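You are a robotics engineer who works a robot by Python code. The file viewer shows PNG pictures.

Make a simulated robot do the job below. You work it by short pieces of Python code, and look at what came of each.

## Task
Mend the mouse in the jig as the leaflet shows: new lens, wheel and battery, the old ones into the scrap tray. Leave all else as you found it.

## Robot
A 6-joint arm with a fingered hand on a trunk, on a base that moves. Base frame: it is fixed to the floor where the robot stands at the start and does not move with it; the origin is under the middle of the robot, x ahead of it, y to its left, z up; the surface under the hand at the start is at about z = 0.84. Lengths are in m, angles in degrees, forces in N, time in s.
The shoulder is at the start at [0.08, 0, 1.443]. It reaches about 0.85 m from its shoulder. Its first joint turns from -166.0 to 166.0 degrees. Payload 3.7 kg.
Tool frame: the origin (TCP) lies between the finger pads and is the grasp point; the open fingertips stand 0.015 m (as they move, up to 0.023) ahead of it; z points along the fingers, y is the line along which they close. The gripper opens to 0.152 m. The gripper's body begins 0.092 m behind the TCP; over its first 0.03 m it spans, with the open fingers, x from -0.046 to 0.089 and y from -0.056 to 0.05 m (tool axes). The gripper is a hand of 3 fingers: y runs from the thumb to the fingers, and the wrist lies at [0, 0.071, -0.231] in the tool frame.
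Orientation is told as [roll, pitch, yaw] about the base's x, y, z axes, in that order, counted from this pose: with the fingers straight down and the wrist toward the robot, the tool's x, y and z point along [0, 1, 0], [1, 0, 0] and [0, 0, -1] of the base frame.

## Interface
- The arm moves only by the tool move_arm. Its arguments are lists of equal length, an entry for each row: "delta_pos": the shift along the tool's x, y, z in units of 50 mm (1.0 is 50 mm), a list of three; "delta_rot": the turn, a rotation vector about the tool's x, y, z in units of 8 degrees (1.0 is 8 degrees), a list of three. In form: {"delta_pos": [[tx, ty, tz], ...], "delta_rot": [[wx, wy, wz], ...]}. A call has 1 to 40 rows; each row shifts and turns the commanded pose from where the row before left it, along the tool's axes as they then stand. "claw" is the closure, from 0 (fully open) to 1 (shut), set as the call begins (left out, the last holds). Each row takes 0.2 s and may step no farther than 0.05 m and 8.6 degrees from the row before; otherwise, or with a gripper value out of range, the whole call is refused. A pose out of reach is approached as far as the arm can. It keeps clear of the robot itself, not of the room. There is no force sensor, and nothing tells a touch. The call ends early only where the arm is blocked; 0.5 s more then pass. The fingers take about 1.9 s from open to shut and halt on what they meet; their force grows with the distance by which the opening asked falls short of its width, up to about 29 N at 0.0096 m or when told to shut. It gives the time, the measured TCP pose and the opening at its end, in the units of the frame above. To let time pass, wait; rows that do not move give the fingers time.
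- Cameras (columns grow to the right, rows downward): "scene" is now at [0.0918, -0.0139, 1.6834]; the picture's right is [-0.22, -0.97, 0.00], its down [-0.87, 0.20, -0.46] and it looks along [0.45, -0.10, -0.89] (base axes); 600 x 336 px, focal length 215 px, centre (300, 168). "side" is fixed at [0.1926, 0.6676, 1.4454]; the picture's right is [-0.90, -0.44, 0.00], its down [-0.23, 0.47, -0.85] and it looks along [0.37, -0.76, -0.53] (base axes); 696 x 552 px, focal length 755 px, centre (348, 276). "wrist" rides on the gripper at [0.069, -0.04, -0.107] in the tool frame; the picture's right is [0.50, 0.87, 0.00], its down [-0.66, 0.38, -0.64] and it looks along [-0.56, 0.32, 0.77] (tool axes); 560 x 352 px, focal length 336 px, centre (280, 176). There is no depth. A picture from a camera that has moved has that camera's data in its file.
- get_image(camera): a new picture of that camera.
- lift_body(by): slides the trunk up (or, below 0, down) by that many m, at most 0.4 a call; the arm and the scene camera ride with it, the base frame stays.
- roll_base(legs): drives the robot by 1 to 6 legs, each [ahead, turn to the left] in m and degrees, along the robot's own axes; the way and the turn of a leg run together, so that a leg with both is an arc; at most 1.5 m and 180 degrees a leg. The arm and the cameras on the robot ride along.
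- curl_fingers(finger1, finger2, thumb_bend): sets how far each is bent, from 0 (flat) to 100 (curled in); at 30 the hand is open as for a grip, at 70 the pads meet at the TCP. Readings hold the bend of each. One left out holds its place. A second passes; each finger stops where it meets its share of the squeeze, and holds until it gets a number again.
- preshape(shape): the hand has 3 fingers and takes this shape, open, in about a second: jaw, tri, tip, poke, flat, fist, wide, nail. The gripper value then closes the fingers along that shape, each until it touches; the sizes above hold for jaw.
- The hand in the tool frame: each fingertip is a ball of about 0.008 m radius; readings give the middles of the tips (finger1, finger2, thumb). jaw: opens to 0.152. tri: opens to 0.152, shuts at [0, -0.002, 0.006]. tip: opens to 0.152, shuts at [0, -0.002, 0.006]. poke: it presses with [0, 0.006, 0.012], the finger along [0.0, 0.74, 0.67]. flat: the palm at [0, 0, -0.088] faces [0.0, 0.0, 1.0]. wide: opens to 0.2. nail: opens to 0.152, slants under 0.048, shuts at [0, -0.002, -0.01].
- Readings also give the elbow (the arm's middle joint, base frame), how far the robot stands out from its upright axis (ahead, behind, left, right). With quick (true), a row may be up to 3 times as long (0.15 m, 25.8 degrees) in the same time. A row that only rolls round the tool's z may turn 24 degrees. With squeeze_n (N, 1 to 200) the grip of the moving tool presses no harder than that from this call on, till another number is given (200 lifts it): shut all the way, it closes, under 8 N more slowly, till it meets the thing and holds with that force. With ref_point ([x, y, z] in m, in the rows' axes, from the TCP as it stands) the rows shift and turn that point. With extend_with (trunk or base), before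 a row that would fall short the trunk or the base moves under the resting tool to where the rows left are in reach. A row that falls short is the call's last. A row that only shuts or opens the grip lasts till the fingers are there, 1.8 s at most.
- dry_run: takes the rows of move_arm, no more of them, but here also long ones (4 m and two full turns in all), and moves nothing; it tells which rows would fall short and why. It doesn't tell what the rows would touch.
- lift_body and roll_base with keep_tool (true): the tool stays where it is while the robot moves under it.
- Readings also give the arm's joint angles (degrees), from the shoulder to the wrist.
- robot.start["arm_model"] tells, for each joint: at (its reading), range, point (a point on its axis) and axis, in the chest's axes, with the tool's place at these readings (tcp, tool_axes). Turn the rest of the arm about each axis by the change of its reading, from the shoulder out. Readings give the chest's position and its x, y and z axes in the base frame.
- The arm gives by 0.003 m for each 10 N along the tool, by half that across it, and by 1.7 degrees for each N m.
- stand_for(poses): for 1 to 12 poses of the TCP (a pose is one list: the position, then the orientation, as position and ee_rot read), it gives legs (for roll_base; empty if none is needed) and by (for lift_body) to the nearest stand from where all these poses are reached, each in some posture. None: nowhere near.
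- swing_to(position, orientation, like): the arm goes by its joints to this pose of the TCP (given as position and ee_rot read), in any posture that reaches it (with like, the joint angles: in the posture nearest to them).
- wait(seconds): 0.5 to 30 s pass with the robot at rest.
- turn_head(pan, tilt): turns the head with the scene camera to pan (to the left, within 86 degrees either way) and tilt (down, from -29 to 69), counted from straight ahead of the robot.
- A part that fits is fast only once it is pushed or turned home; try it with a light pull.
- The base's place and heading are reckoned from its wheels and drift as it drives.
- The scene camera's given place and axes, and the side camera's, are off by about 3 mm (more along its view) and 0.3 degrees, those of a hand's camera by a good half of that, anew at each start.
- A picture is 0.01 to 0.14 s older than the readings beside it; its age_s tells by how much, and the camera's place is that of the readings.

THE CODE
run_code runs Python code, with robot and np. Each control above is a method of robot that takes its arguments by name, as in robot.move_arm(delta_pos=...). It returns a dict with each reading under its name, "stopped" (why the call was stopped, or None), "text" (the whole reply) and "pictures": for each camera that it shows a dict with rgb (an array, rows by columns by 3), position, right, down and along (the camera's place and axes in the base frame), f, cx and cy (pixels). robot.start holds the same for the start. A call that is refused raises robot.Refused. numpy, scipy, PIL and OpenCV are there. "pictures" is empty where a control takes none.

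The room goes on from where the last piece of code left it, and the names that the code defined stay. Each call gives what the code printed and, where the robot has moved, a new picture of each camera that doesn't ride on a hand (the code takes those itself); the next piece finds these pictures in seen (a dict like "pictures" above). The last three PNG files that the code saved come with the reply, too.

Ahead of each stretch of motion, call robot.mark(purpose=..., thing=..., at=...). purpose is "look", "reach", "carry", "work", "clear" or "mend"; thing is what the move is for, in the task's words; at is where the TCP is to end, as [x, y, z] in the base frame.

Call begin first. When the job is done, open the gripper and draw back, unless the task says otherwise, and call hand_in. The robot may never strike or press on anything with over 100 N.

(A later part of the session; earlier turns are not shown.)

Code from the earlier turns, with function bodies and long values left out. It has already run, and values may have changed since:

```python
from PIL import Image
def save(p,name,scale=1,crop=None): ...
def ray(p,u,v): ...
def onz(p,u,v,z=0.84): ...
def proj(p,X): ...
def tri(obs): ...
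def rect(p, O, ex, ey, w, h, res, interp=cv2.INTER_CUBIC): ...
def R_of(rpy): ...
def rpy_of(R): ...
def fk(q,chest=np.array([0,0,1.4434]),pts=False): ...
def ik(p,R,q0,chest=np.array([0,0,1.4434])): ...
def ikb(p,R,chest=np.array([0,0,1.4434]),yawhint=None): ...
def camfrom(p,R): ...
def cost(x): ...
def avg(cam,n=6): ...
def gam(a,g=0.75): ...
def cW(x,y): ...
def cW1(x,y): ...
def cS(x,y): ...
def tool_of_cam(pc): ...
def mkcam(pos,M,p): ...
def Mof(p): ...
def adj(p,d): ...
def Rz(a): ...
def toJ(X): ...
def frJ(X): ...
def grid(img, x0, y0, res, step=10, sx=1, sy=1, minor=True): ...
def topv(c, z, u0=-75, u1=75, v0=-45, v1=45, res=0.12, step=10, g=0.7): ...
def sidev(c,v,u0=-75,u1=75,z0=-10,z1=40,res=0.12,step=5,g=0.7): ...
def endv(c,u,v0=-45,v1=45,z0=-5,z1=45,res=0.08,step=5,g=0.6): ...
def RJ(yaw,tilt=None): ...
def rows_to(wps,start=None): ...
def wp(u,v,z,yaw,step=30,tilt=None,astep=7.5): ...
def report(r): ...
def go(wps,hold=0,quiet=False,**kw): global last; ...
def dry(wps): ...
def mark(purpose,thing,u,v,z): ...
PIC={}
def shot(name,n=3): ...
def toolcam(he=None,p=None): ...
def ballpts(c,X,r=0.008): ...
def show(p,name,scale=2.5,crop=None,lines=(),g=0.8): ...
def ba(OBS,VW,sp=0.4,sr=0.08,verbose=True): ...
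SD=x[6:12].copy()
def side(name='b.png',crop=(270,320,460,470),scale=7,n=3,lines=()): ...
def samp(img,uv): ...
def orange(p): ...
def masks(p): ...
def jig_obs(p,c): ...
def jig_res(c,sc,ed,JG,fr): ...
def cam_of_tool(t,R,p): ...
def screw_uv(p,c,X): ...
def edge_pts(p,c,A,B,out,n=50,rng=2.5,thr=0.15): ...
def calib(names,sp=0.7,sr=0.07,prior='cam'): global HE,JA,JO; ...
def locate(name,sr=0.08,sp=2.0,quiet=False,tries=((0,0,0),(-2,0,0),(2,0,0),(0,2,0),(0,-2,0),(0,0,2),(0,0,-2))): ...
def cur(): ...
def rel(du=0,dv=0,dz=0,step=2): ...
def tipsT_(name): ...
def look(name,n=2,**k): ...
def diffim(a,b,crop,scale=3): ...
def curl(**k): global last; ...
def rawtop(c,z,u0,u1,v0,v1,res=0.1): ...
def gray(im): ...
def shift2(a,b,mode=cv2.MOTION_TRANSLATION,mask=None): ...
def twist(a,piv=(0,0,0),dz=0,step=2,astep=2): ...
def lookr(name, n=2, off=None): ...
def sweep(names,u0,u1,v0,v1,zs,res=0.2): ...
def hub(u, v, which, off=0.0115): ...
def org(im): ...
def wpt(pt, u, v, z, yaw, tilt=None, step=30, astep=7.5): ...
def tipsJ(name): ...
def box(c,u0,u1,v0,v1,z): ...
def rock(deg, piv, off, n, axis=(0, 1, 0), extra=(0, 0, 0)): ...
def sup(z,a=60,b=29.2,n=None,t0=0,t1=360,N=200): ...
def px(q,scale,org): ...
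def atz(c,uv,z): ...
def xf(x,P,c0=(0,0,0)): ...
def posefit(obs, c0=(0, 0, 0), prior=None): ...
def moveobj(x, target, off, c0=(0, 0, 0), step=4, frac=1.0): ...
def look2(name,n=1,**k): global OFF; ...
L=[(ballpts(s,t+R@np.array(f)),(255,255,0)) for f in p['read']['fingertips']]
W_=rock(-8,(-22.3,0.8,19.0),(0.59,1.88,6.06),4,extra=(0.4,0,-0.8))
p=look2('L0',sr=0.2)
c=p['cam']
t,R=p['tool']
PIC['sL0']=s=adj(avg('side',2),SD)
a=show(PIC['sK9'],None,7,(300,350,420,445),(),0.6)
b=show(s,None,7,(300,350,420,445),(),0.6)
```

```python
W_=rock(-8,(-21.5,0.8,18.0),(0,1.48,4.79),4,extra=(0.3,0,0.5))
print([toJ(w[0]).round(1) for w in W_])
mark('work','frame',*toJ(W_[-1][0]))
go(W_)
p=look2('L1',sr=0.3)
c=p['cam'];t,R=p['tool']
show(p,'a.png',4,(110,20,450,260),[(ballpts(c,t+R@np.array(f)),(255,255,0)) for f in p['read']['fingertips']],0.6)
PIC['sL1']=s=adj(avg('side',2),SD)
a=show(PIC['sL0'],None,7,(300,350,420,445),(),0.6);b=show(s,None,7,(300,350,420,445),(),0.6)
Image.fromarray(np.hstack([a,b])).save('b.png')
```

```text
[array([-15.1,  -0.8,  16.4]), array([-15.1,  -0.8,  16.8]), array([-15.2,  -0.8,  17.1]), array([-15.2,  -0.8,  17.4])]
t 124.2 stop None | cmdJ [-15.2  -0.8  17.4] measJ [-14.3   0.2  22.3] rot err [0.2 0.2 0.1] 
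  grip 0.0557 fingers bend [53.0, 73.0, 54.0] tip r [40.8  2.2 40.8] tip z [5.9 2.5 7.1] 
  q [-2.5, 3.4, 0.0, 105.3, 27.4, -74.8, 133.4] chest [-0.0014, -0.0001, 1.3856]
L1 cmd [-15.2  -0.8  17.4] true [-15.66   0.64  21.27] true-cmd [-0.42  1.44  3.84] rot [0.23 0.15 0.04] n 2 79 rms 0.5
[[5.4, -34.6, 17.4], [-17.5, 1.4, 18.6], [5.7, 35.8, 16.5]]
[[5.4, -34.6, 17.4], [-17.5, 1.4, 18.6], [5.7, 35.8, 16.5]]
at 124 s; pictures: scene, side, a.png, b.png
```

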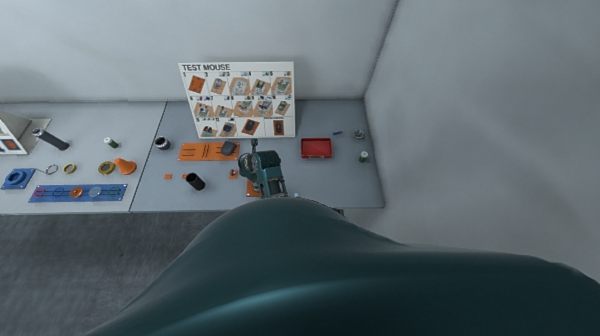

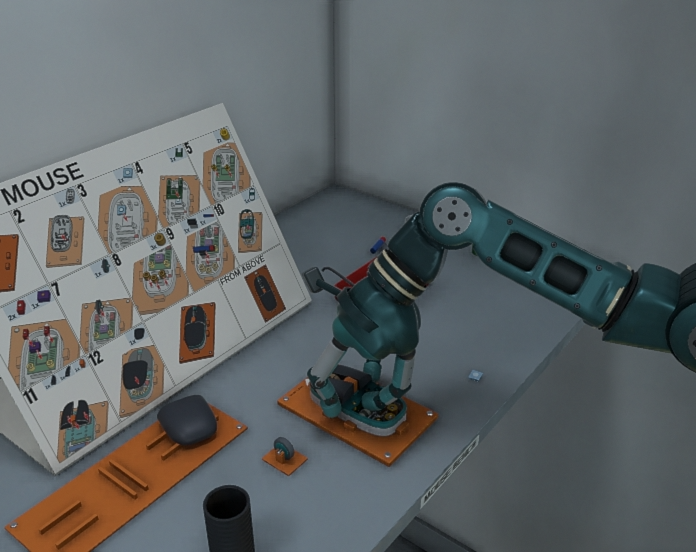

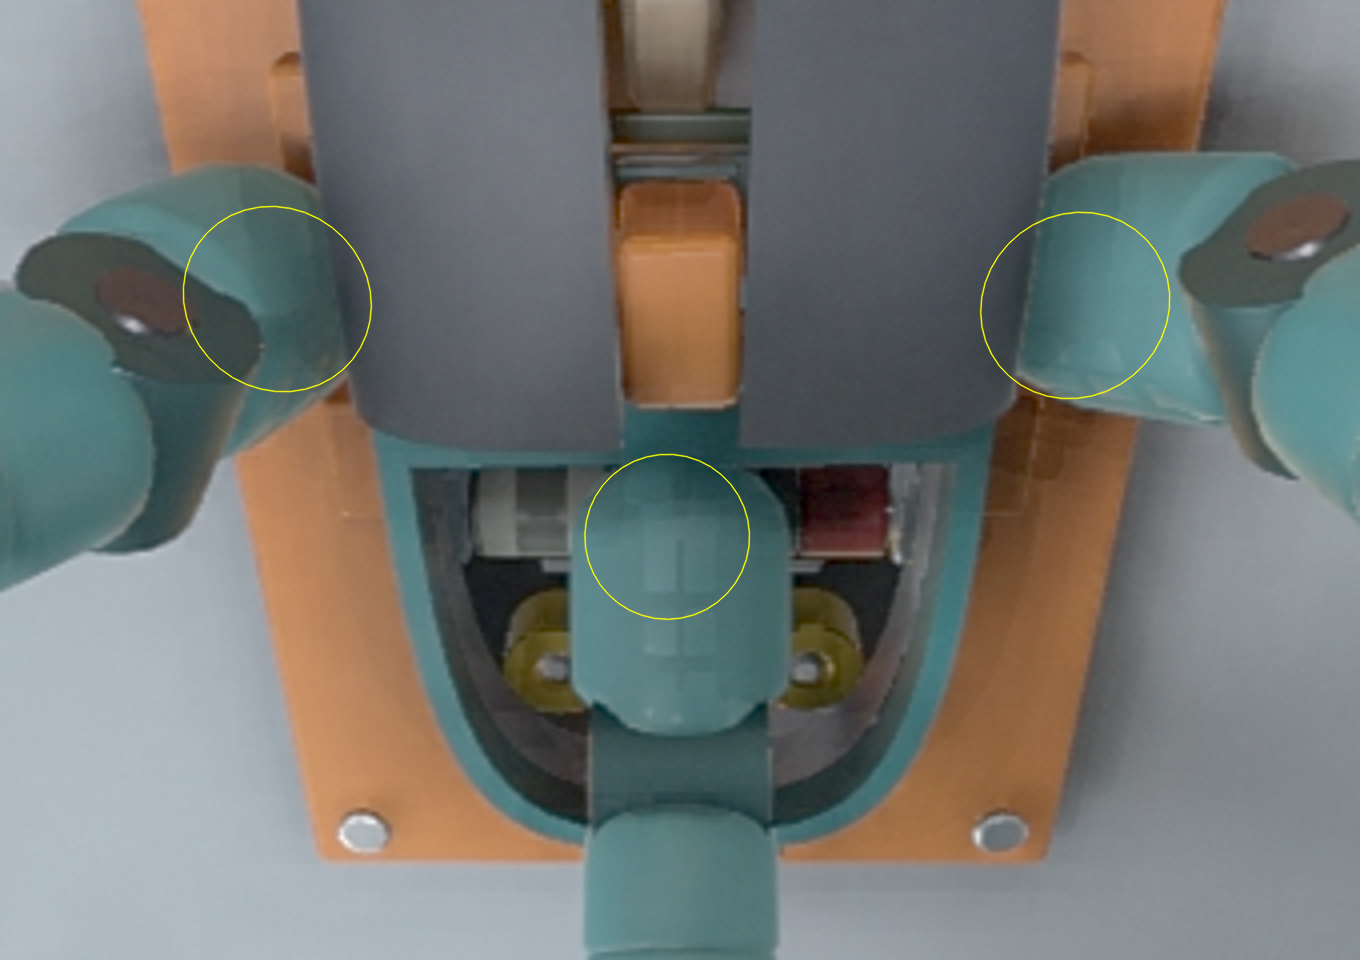

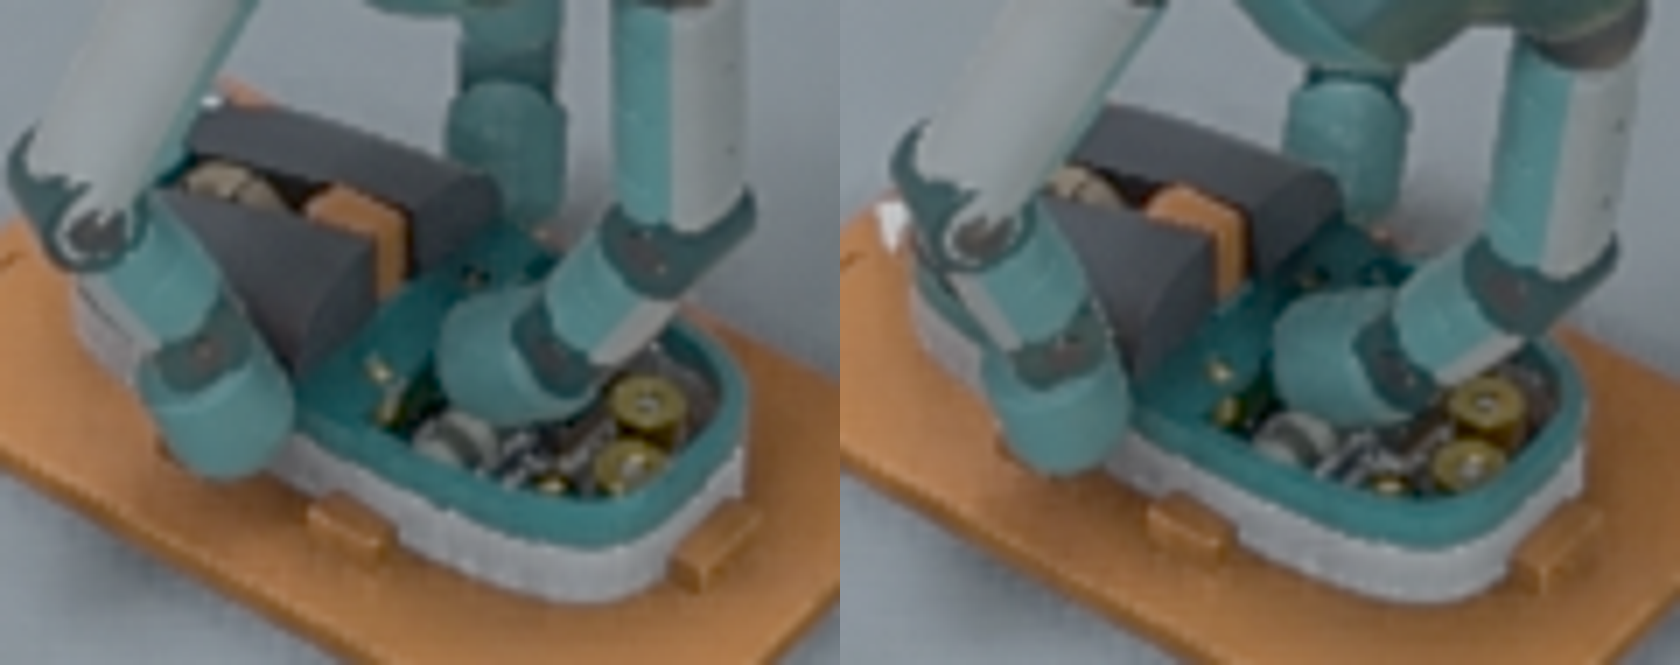

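```python
mark('mend','frame',-18.5,-1,15.9)
curl(finger1=50.5,thumb_bend=50.5)
go([wp(-18.8,-1,15.9,-120.2,3,(0,8,0),3.6)])
p=look2('L2',sr=0.3)
c=p['cam'];t,R=p['tool']
show(p,'a.png',4,(110,20,450,260),[(ballpts(c,t+R@np.array(f)),(255,255,0)) for f in p['read']['fingertips']],0.6)
PIC['sL2']=s=adj(avg('side',2),SD)
L=[(ballpts(s,t+R@np.array(f)),(255,255,0)) for f in p['read']['fingertips']]
show(s,'b.png',12,(305,360,415,445),L,0.55)
```

```text
t 125.5 stop None | cmdJ [-15.2  -0.8  17.4] measJ [-12.5  -0.8  24.6] rot err [ 0.4 -0.3  0. ] 
  grip 0.0646 fingers bend [50.0, 71.0, 51.0] tip r [45.5  5.7 46.6] tip z [7.  4.4 6.1] 
  q [-2.5, 3.5, 0.0, 105.5, 27.5, -74.8, 133.4] chest [-0.0017, -0.0004, 1.3856]
t 127.2 stop None | cmdJ [-18.8  -1.   15.9] measJ [-10.4  -0.5  21. ] rot err [ 0.3 -1.  -0. ] 
  grip 0.0646 fingers bend [51.0, 71.0, 51.0] tip r [45.5  6.8 46.6] tip z [7.  4.2 6.1] 
  q [-0.4, 12.2, 0.0, 95.6, 30.0, -85.4, 138.1] chest [0.0002, -0.0007, 1.3848]
L2 cmd [-18.8  -1.   15.9] true [-12.14   0.24  21.17] true-cmd [6.66 1.24 5.27] rot [ 0.24 -0.56 -0.03] n 0 65 rms 0.33
[[8.1, -39.9, 11.3], [-19.4, 0.8, 17.9], [10.5, 40.4, 12.2]]
[[8.1, -39.9, 11.3], [-19.4, 0.8, 17.9], [10.5, 40.4, 12.2]]
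at 127 s; pictures: scene, side, a.png, b.png
```

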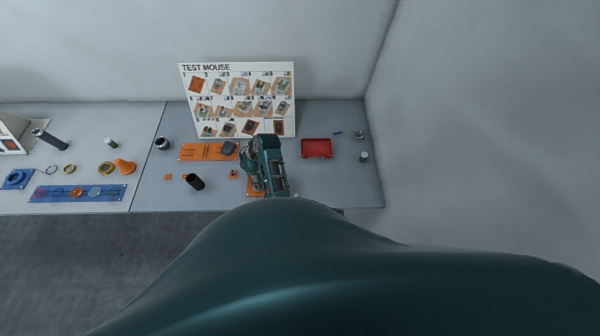

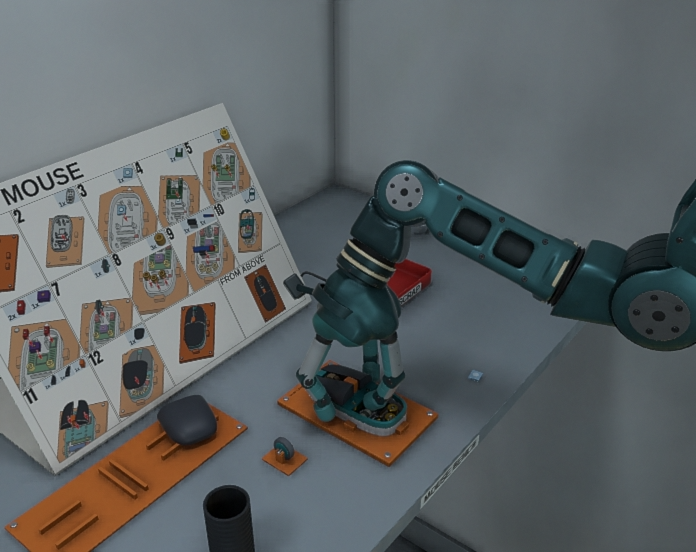

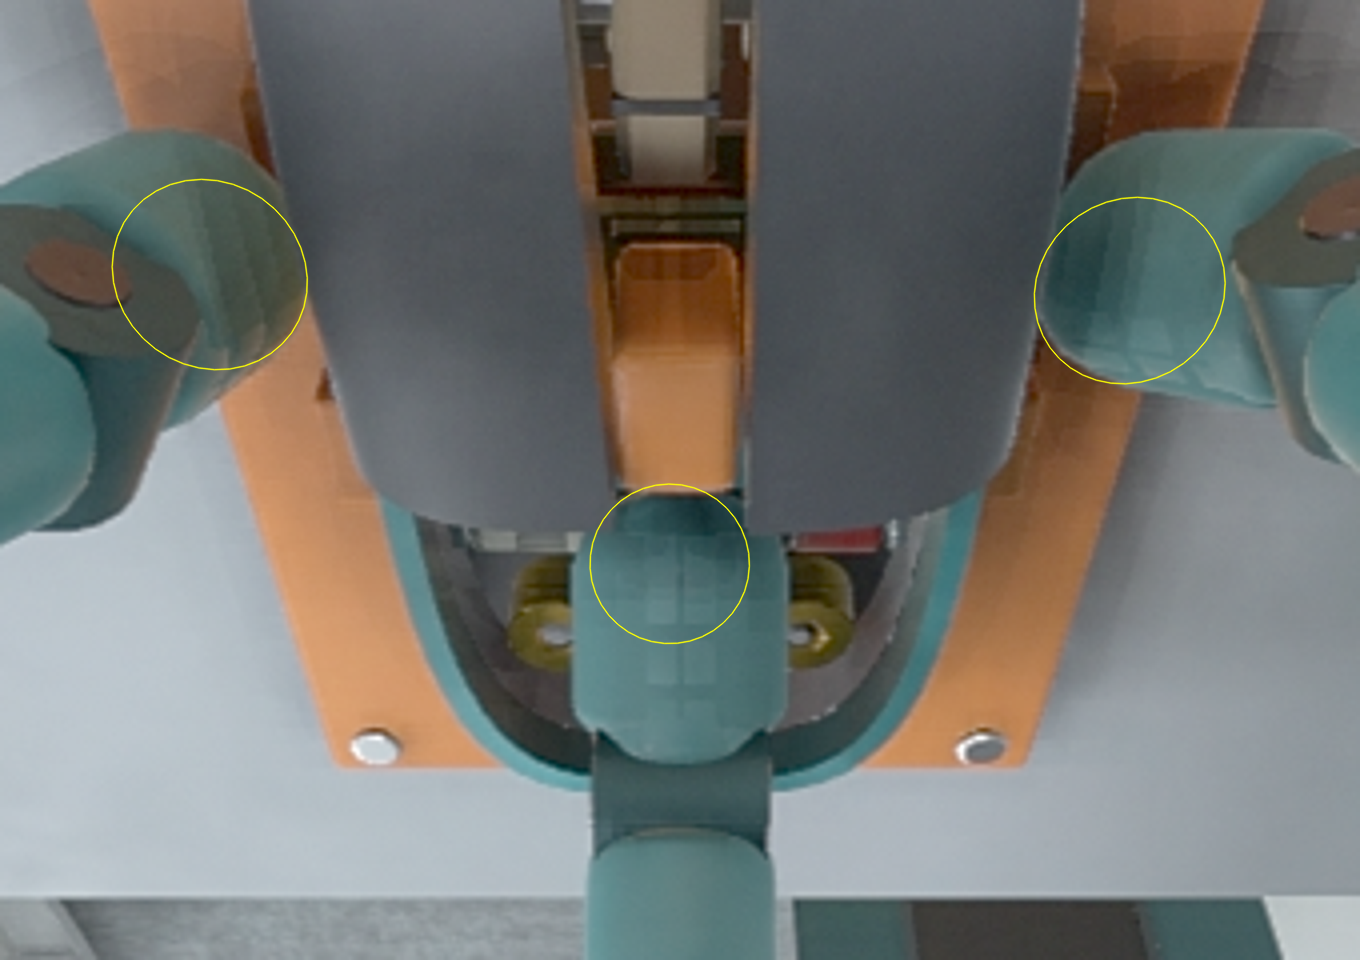

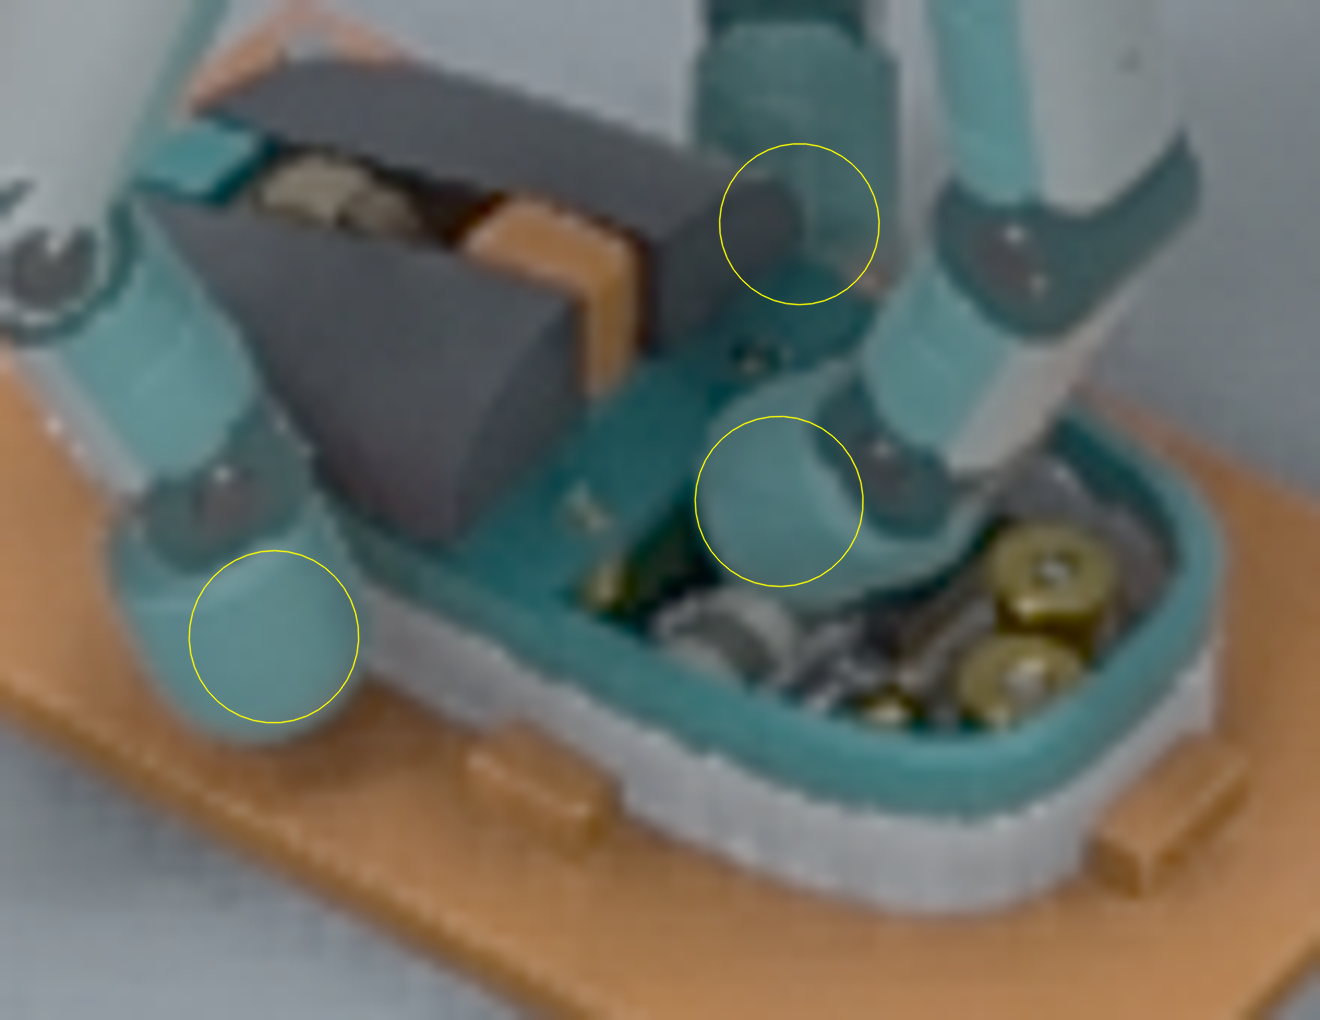

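```python
mark('mend','frame',-13.6,-1,15.6)
go([wp(-13.6,-1,15.6,-120.2,2.7,(0,5,0),3)])
p=look2('L3',sr=0.3)
```

```text
t 128.1 stop None | cmdJ [-13.6  -1.   15.6] measJ [-10.1  -0.4  21.2] rot err [ 0.3 -0.2 -0. ] 
  grip 0.0643 fingers bend [51.0, 72.0, 51.0] tip r [45.   5.8 46.6] tip z [6.5 3.7 6.1] 
  q [-0.7, 11.0, 0.0, 97.0, 29.5, -83.7, 137.3] chest [-0.0014, 0.0006, 1.3842]
L3 cmd [-13.6  -1.   15.6] true [-11.7    0.32  21.7 ] true-cmd [1.9  1.32 6.1 ] rot [ 0.21  0.01 -0.1 ] n 0 68 rms 0.36
[[10.3, -38.6, 13.1], [-17.8, 0.5, 18.5], [11.4, 40.5, 13.7]]
[[10.3, -38.6, 13.1], [-17.8, 0.5, 18.5], [11.4, 40.5, 13.7]]
at 129 s; pictures: scene, side
```

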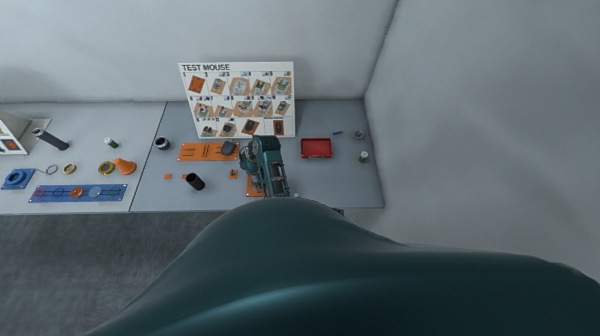

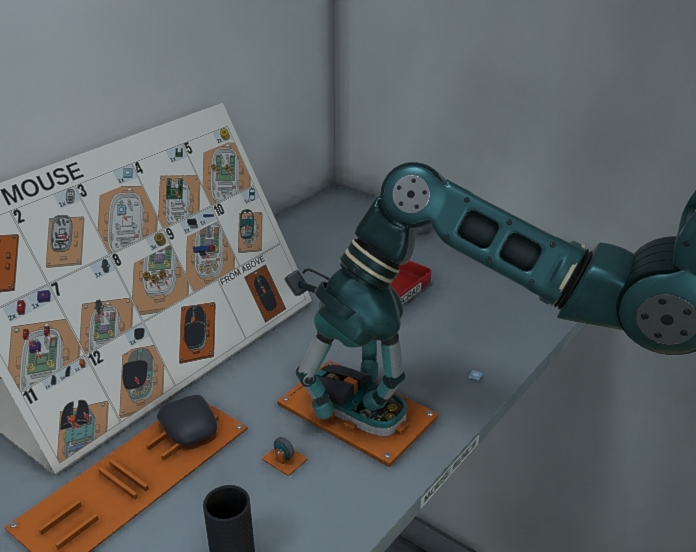

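```python
mark('work','frame',-13.4,-1,16.5)
curl(finger1=58,thumb_bend=55.5)
p=look2('L4',sr=0.3)
W_=rock(-8,(-20.5,0.5,18.5),PIC['L4']['off'][:3],4,extra=(0.6,0,0))
print([toJ(w[0]).round(1) for w in W_])
go(W_)
p=look2('L5',sr=0.3)
a=show(PIC['L4'],None,2.5,(110,0,450,260),(),0.6);b=show(PIC['L5'],None,2.5,(110,0,450,260),(),0.6)
Image.fromarray(np.hstack([a,b])).save('a.png')
PIC['sL5']=s=adj(avg('side',2),SD)
a=show(PIC['sL2'],None,7,(300,350,420,445),(),0.6);b=show(s,None,7,(300,350,420,445),(),0.6)
Image.fromarray(np.hstack([a,b])).save('b.png')
```

```text
t 131.6 stop None | cmdJ [-13.6  -1.   15.6] measJ [-7.2  1.6 23.6] rot err [ 0.2 -0.9 -0.2] 
  grip 0.0532 fingers bend [52.0, 70.0, 55.0] tip r [41.2  8.6 37.9] tip z [7.3 5.7 6.4] 
  q [-0.9, 11.0, 0.0, 97.5, 29.1, -83.4, 137.4] chest [-0.0009, -0.0005, 1.3844]
L4 cmd [-13.6  -1.   15.6] true [-9.48  3.16 23.37] true-cmd [4.12 4.16 7.77] rot [ 0.09 -0.69  0.01] n 0 65 rms 0.37
[[10.8, -32.3, 14.5], [-18.4, 4.0, 18.3], [9.0, 36.0, 15.6]]
[[10.8, -32.3, 14.5], [-18.4, 4.0, 18.3], [9.0, 36.0, 15.6]]
[array([-13.6,  -1. ,  16. ]), array([-13.7,  -1. ,  16.4]), array([-13.7,  -1. ,  16.7]), array([-13.8,  -1. ,  17.1])]
t 133.6 stop None | cmdJ [-13.8  -1.   17.1] measJ [-11.   -0.9  23. ] rot err [-0.1 -0.6  0.2] 
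  grip 0.0545 fingers bend [53.0, 71.0, 54.0] tip r [39.5  5.7 41.7] tip z [6.6 3.4 7.5] 
  q [-2.1, 5.5, 0.0, 103.5, 27.6, -77.3, 134.2] chest [-0.001, -0.0009, 1.3844]
L5 cmd [-13.8  -1.   17.1] true [-11.14   0.07  22.36] true-cmd [2.65 1.07 5.27] rot [-0.08 -0.48  0.19] n 2 75 rms 0.5
[[8.8, -34.3, 17.0], [-16.6, 0.6, 18.6], [10.2, 36.1, 16.1]]
[[8.8, -34.3, 17.0], [-16.6, 0.6, 18.6], [10.2, 36.1, 16.1]]
at 134 s; pictures: scene, side, a.png, b.png
```

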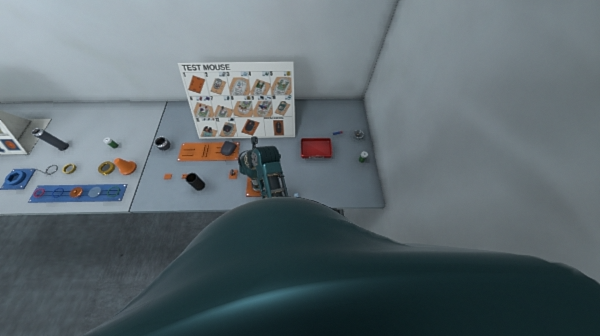

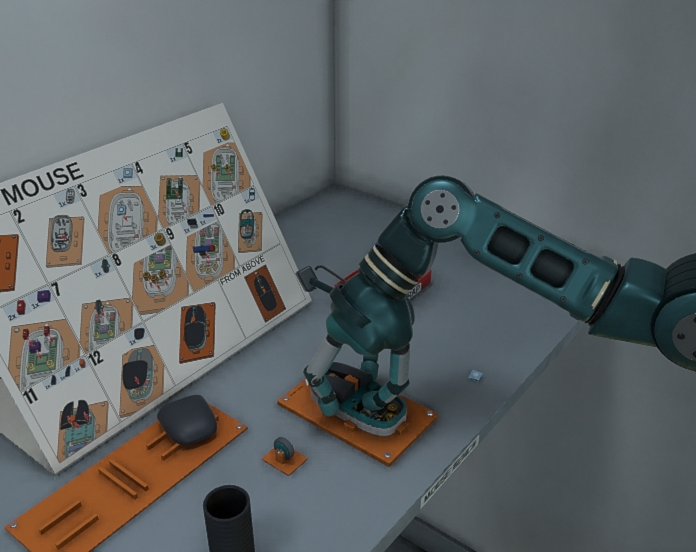

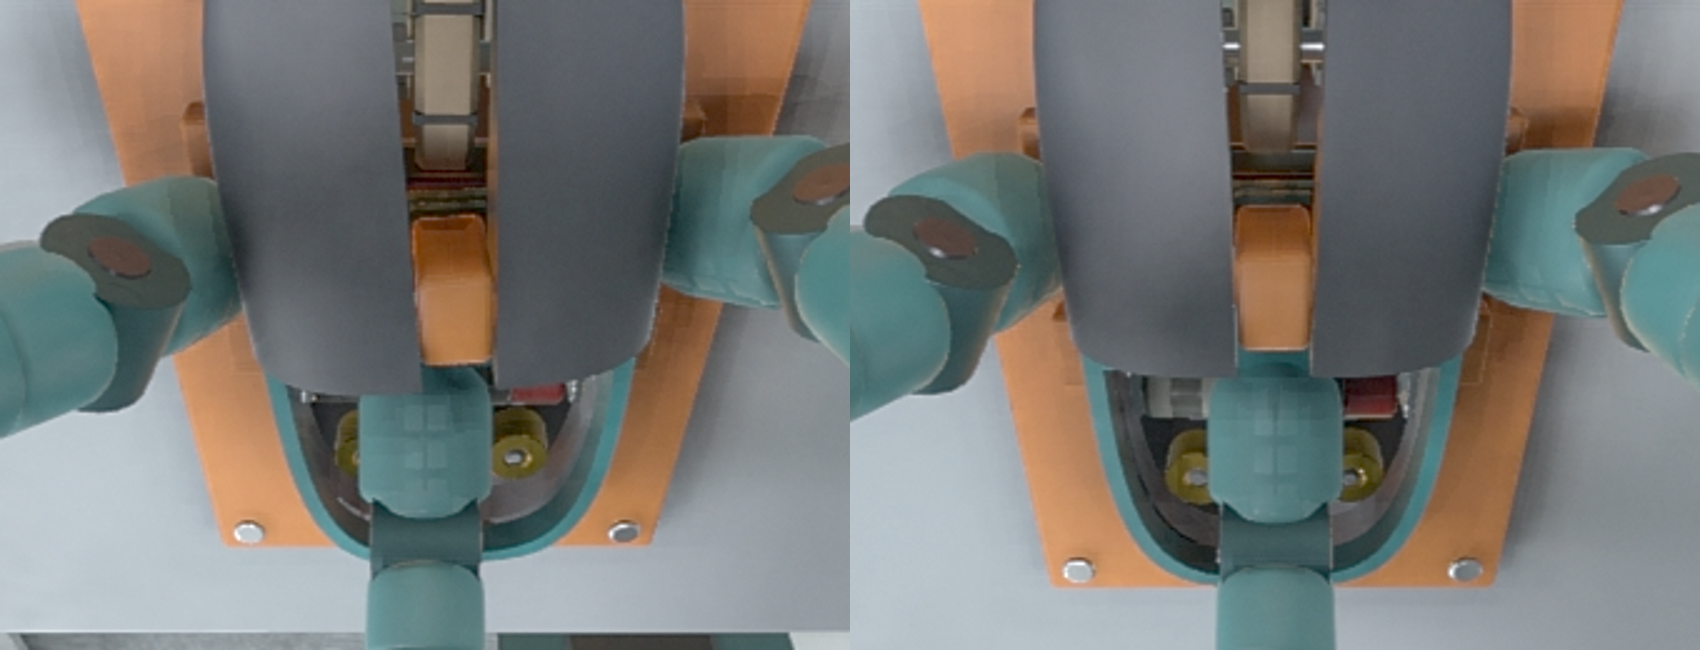

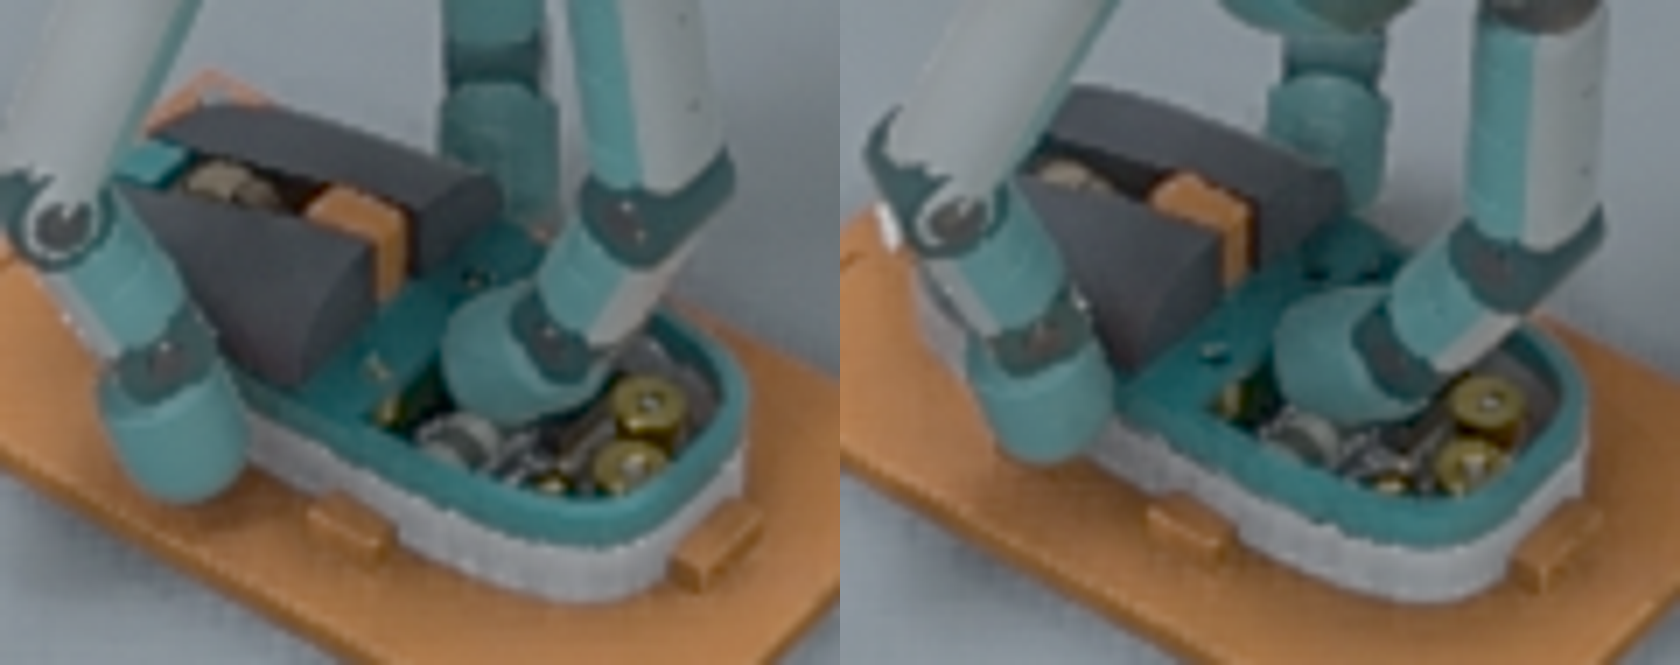

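```python
PIC['sL5']=s=adj(avg('side',6),SD)
L=[(proj(s,frJ(sup(z,n=3.2,t0=20,t1=200)+[0,0.3,0])),(255,255,0)) for z in (17.7,11.2,-0.8)]
a=show(PIC['sL1'],None,12,(302,355,372,435),(),0.6);b=show(s,None,12,(302,355,372,435),(),0.6)
Image.fromarray(np.hstack([a,b])).save('b.png')
a=show(PIC['L1'],None,6,(220,0,340,150),(),0.6);b=show(PIC['L5'],None,6,(220,0,340,150),(),0.6)
Image.fromarray(np.hstack([a,b])).save('a.png')
ims=[topv(PIC[k]['cam'],z,u0,u0+24,-24,24,0.07,2,0.6) for z,u0 in ((10,-52),(27,24)) for k in ('L1','L5')]
Image.fromarray(np.hstack(ims)).save('c.png')
```

```text
at 134 s; pictures: b.png, a.png, c.png
```

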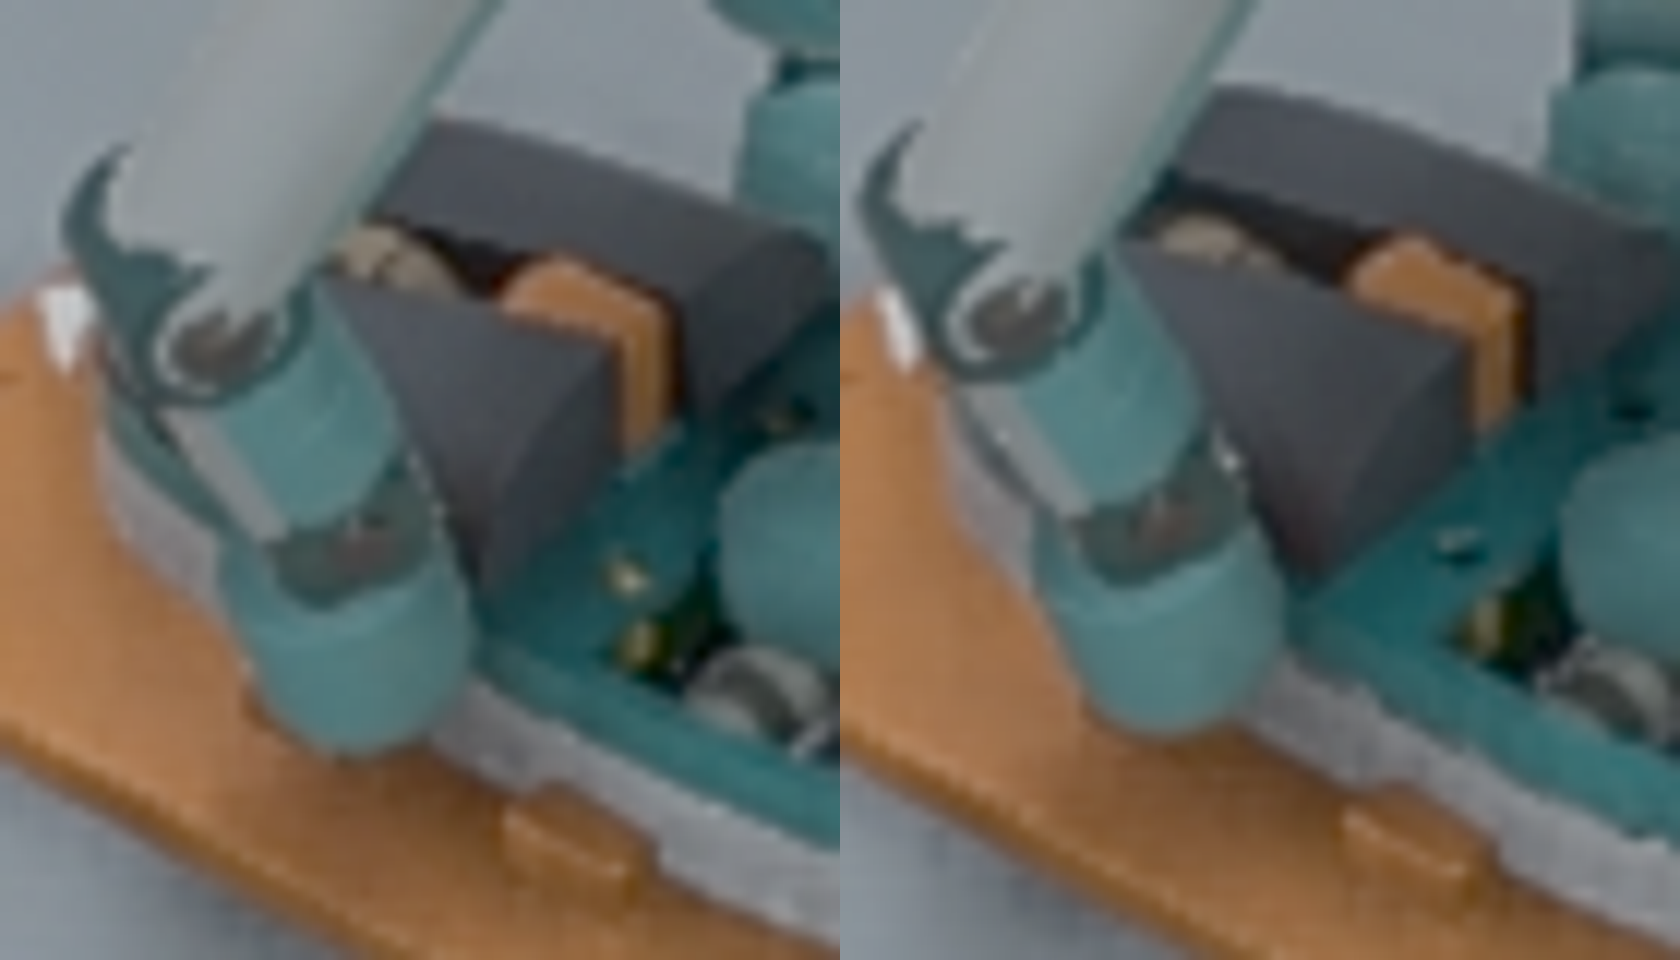

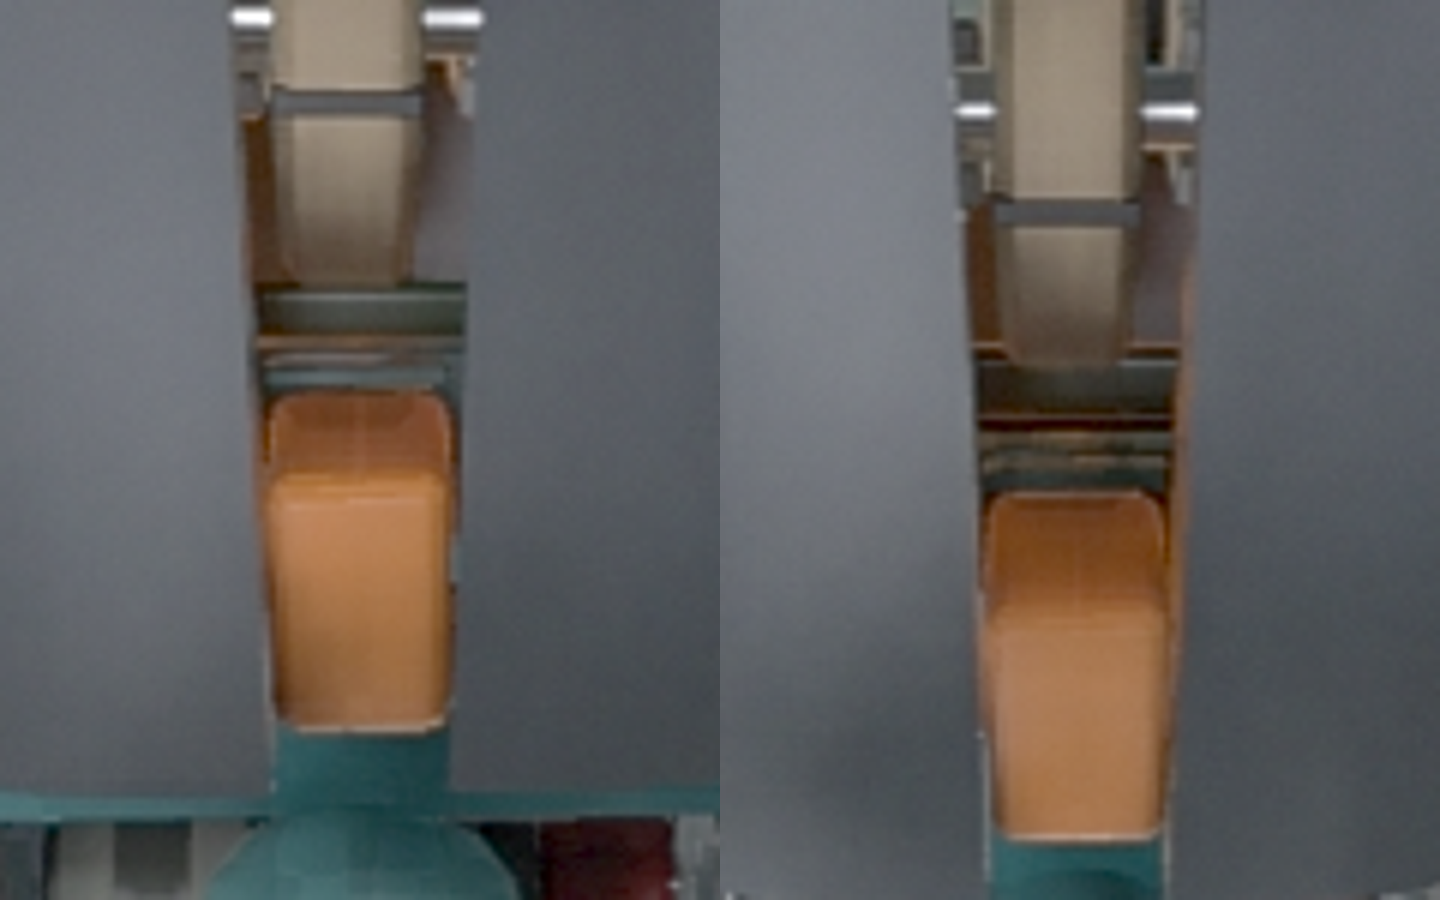

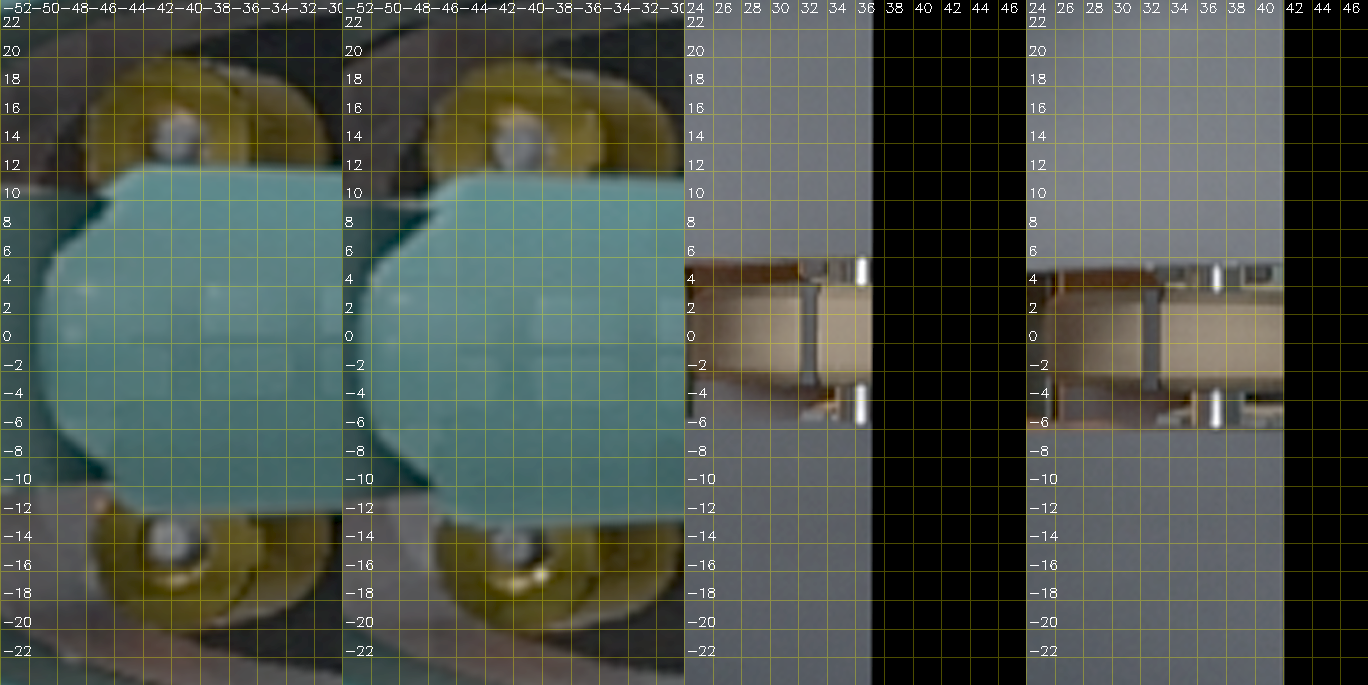

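```python
W_=rock(-5,(-19.5,0.5,18.8),PIC['L5']['off'][:3],3,extra=(3.2,0,0))
print([toJ(w[0]).round(1) for w in W_])
mark('work','frame',*toJ(W_[-1][0]))
go(W_)
p=look2('L6',sr=0.3)
a=show(PIC['L5'],None,2.5,(110,0,450,260),(),0.6);b=show(PIC['L6'],None,2.5,(110,0,450,260),(),0.6)
Image.fromarray(np.hstack([a,b])).save('a.png')
PIC['sL6']=s=adj(avg('side',4),SD)
a=show(PIC['sL1'],None,7,(300,350,420,445),(),0.6);b=show(s,None,7,(300,350,420,445),(),0.6)
Image.fromarray(np.hstack([a,b])).save('b.png')
```

```text
[array([-12.8,  -1. ,  17.3]), array([-11.9,  -1. ,  17.6]), array([-10.9,  -1. ,  17.8])]
t 134.7 stop None | cmdJ [-10.9  -1.   17.8] measJ [-7.7  0.3 21.5] rot err [ 0.3 -0.   0.1] 
  grip 0.0549 fingers bend [53.0, 71.0, 52.0] tip r [39.5  5.2 41.7] tip z [6.6 3.5 6.1] 
  q [-2.7, 2.8, 0.0, 105.6, 27.3, -72.6, 132.2] chest [-0.0006, -0.0008, 1.3843]
L6 cmd [-10.9  -1.   17.8] true [-9.2   1.18 21.47] true-cmd [1.73 2.18 3.67] rot [ 0.01 -0.24  0.02] n 2 85 rms 0.43
[[11.0, -33.2, 17.7], [-13.8, 1.8, 17.3], [12.2, 37.4, 18.4]]
[[11.0, -33.2, 17.7], [-13.8, 1.8, 17.3], [12.2, 37.4, 18.4]]
at 135 s; pictures: scene, side, a.png, b.png
```

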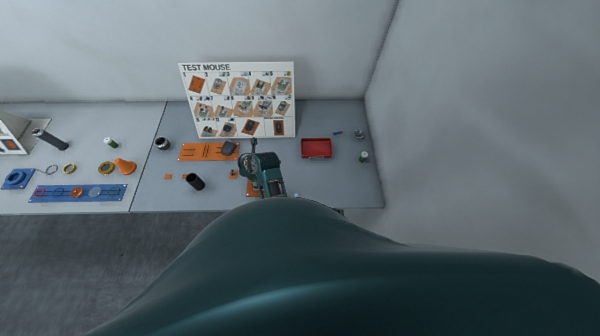

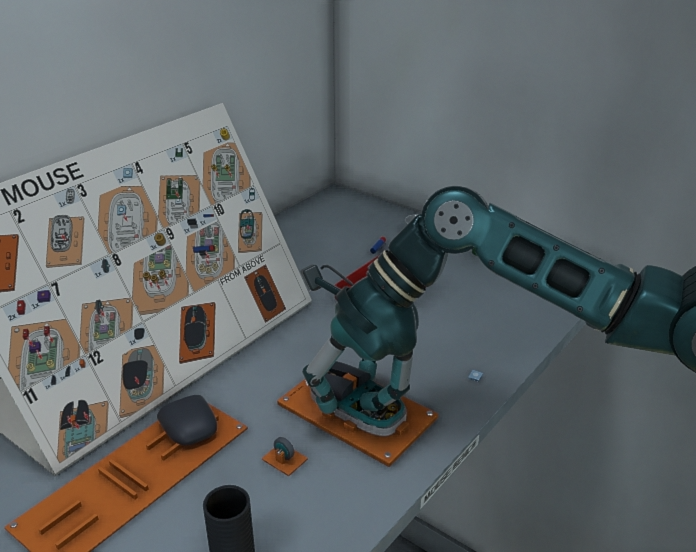

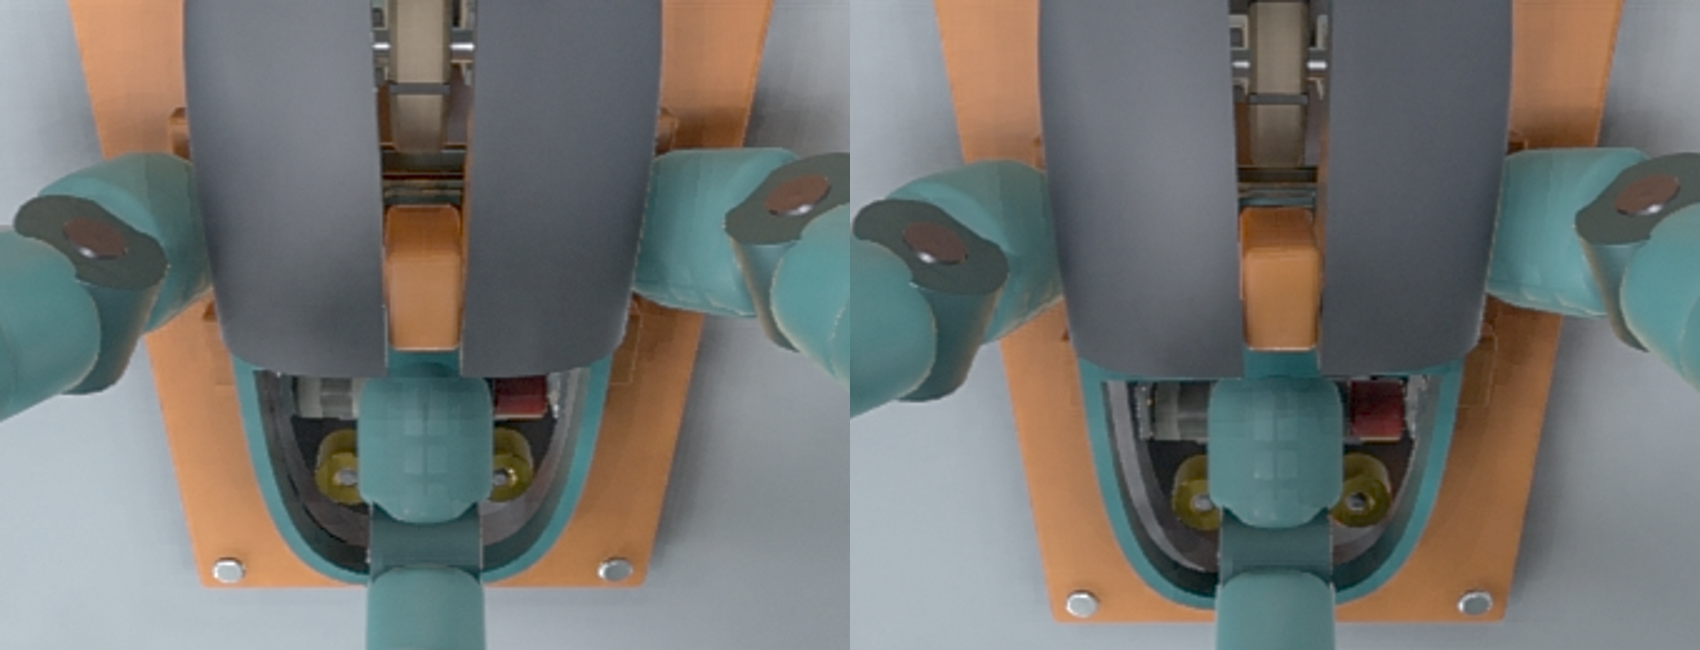

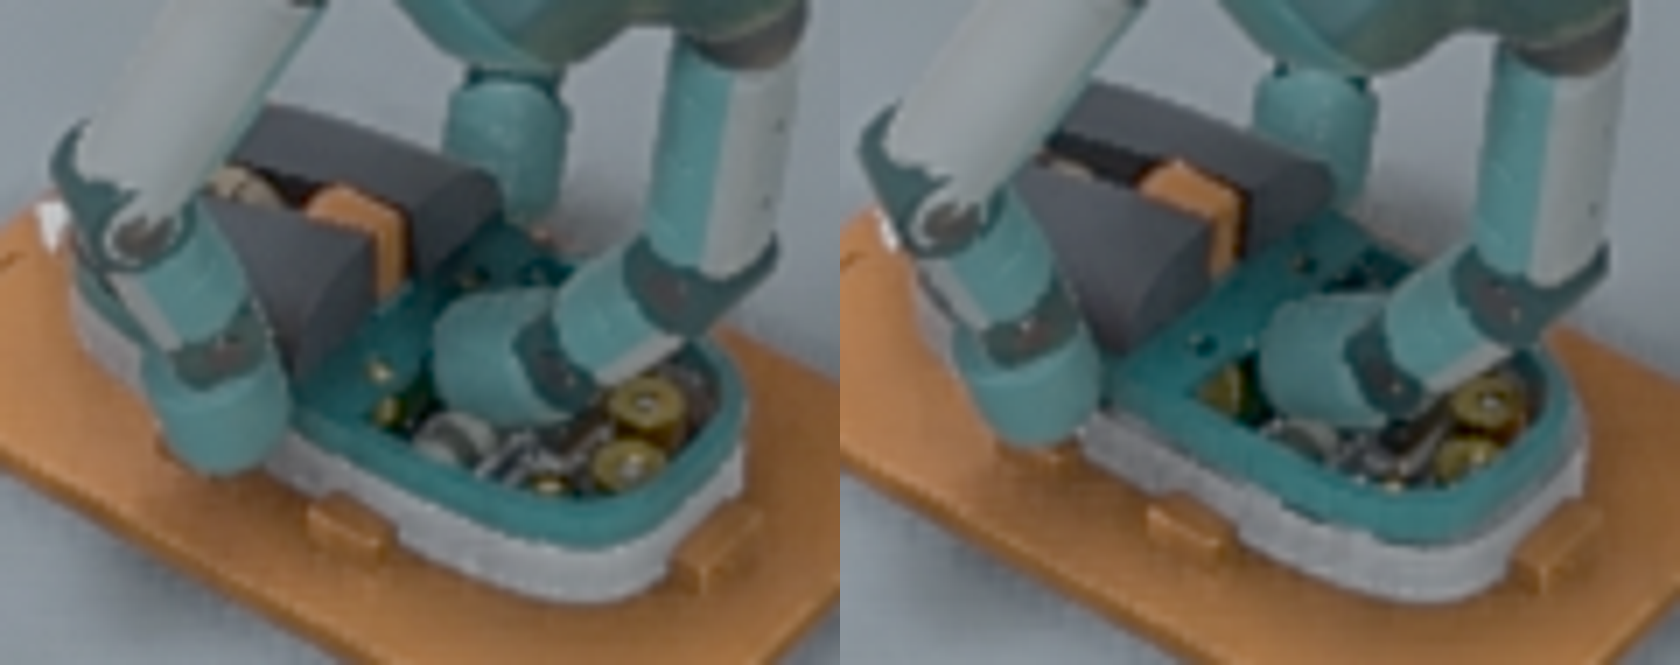

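```python
mark('carry','frame',-11,-1,28)
go([rel(0,0,5,2.5),rel(0,0,10,2.5)])
p=look2('L7',sr=0.2)
a=show(PIC['L6'],None,2.5,(110,0,450,260),(),0.6);b=show(PIC['L7'],None,2.5,(110,0,450,260),(),0.6)
Image.fromarray(np.hstack([a,b])).save('a.png')
PIC['sL7']=s=adj(avg('side',3),SD)
L=[(proj(s,frJ(sup(z,n=3.2,t0=20,t1=230)+[0,0.3,0])),(255,255,0)) for z in (11.2,-0.8)]
show(s,'b.png',11,(295,340,420,445),L,0.6)
```

```text
t 136.2 stop None | cmdJ [-10.9  -1.   27.8] measJ [-10.7  -0.7  28. ] rot err [-0.2  0.1  0. ] 
  grip 0.0548 fingers bend [54.0, 70.0, 52.0] tip r [37.6 10.2 43. ] tip z [6.7 6.1 5.5] 
  q [-3.0, 2.7, 0.0, 107.0, 26.5, -74.0, 133.1] chest [-0.0005, -0.0007, 1.3843]
L7 cmd [-10.9  -1.   27.8] true [-11.81   0.5   26.48] true-cmd [-0.89  1.5  -1.32] rot [-0.28  0.09  0.06] n 2 71 rms 0.43
[[8.2, -31.9, 22.7], [-21.1, 0.8, 19.0], [10.1, 37.8, 23.8]]
[[8.2, -31.9, 22.7], [-21.1, 0.8, 19.0], [10.1, 37.8, 23.8]]
at 136 s; pictures: scene, side, a.png, b.png
```

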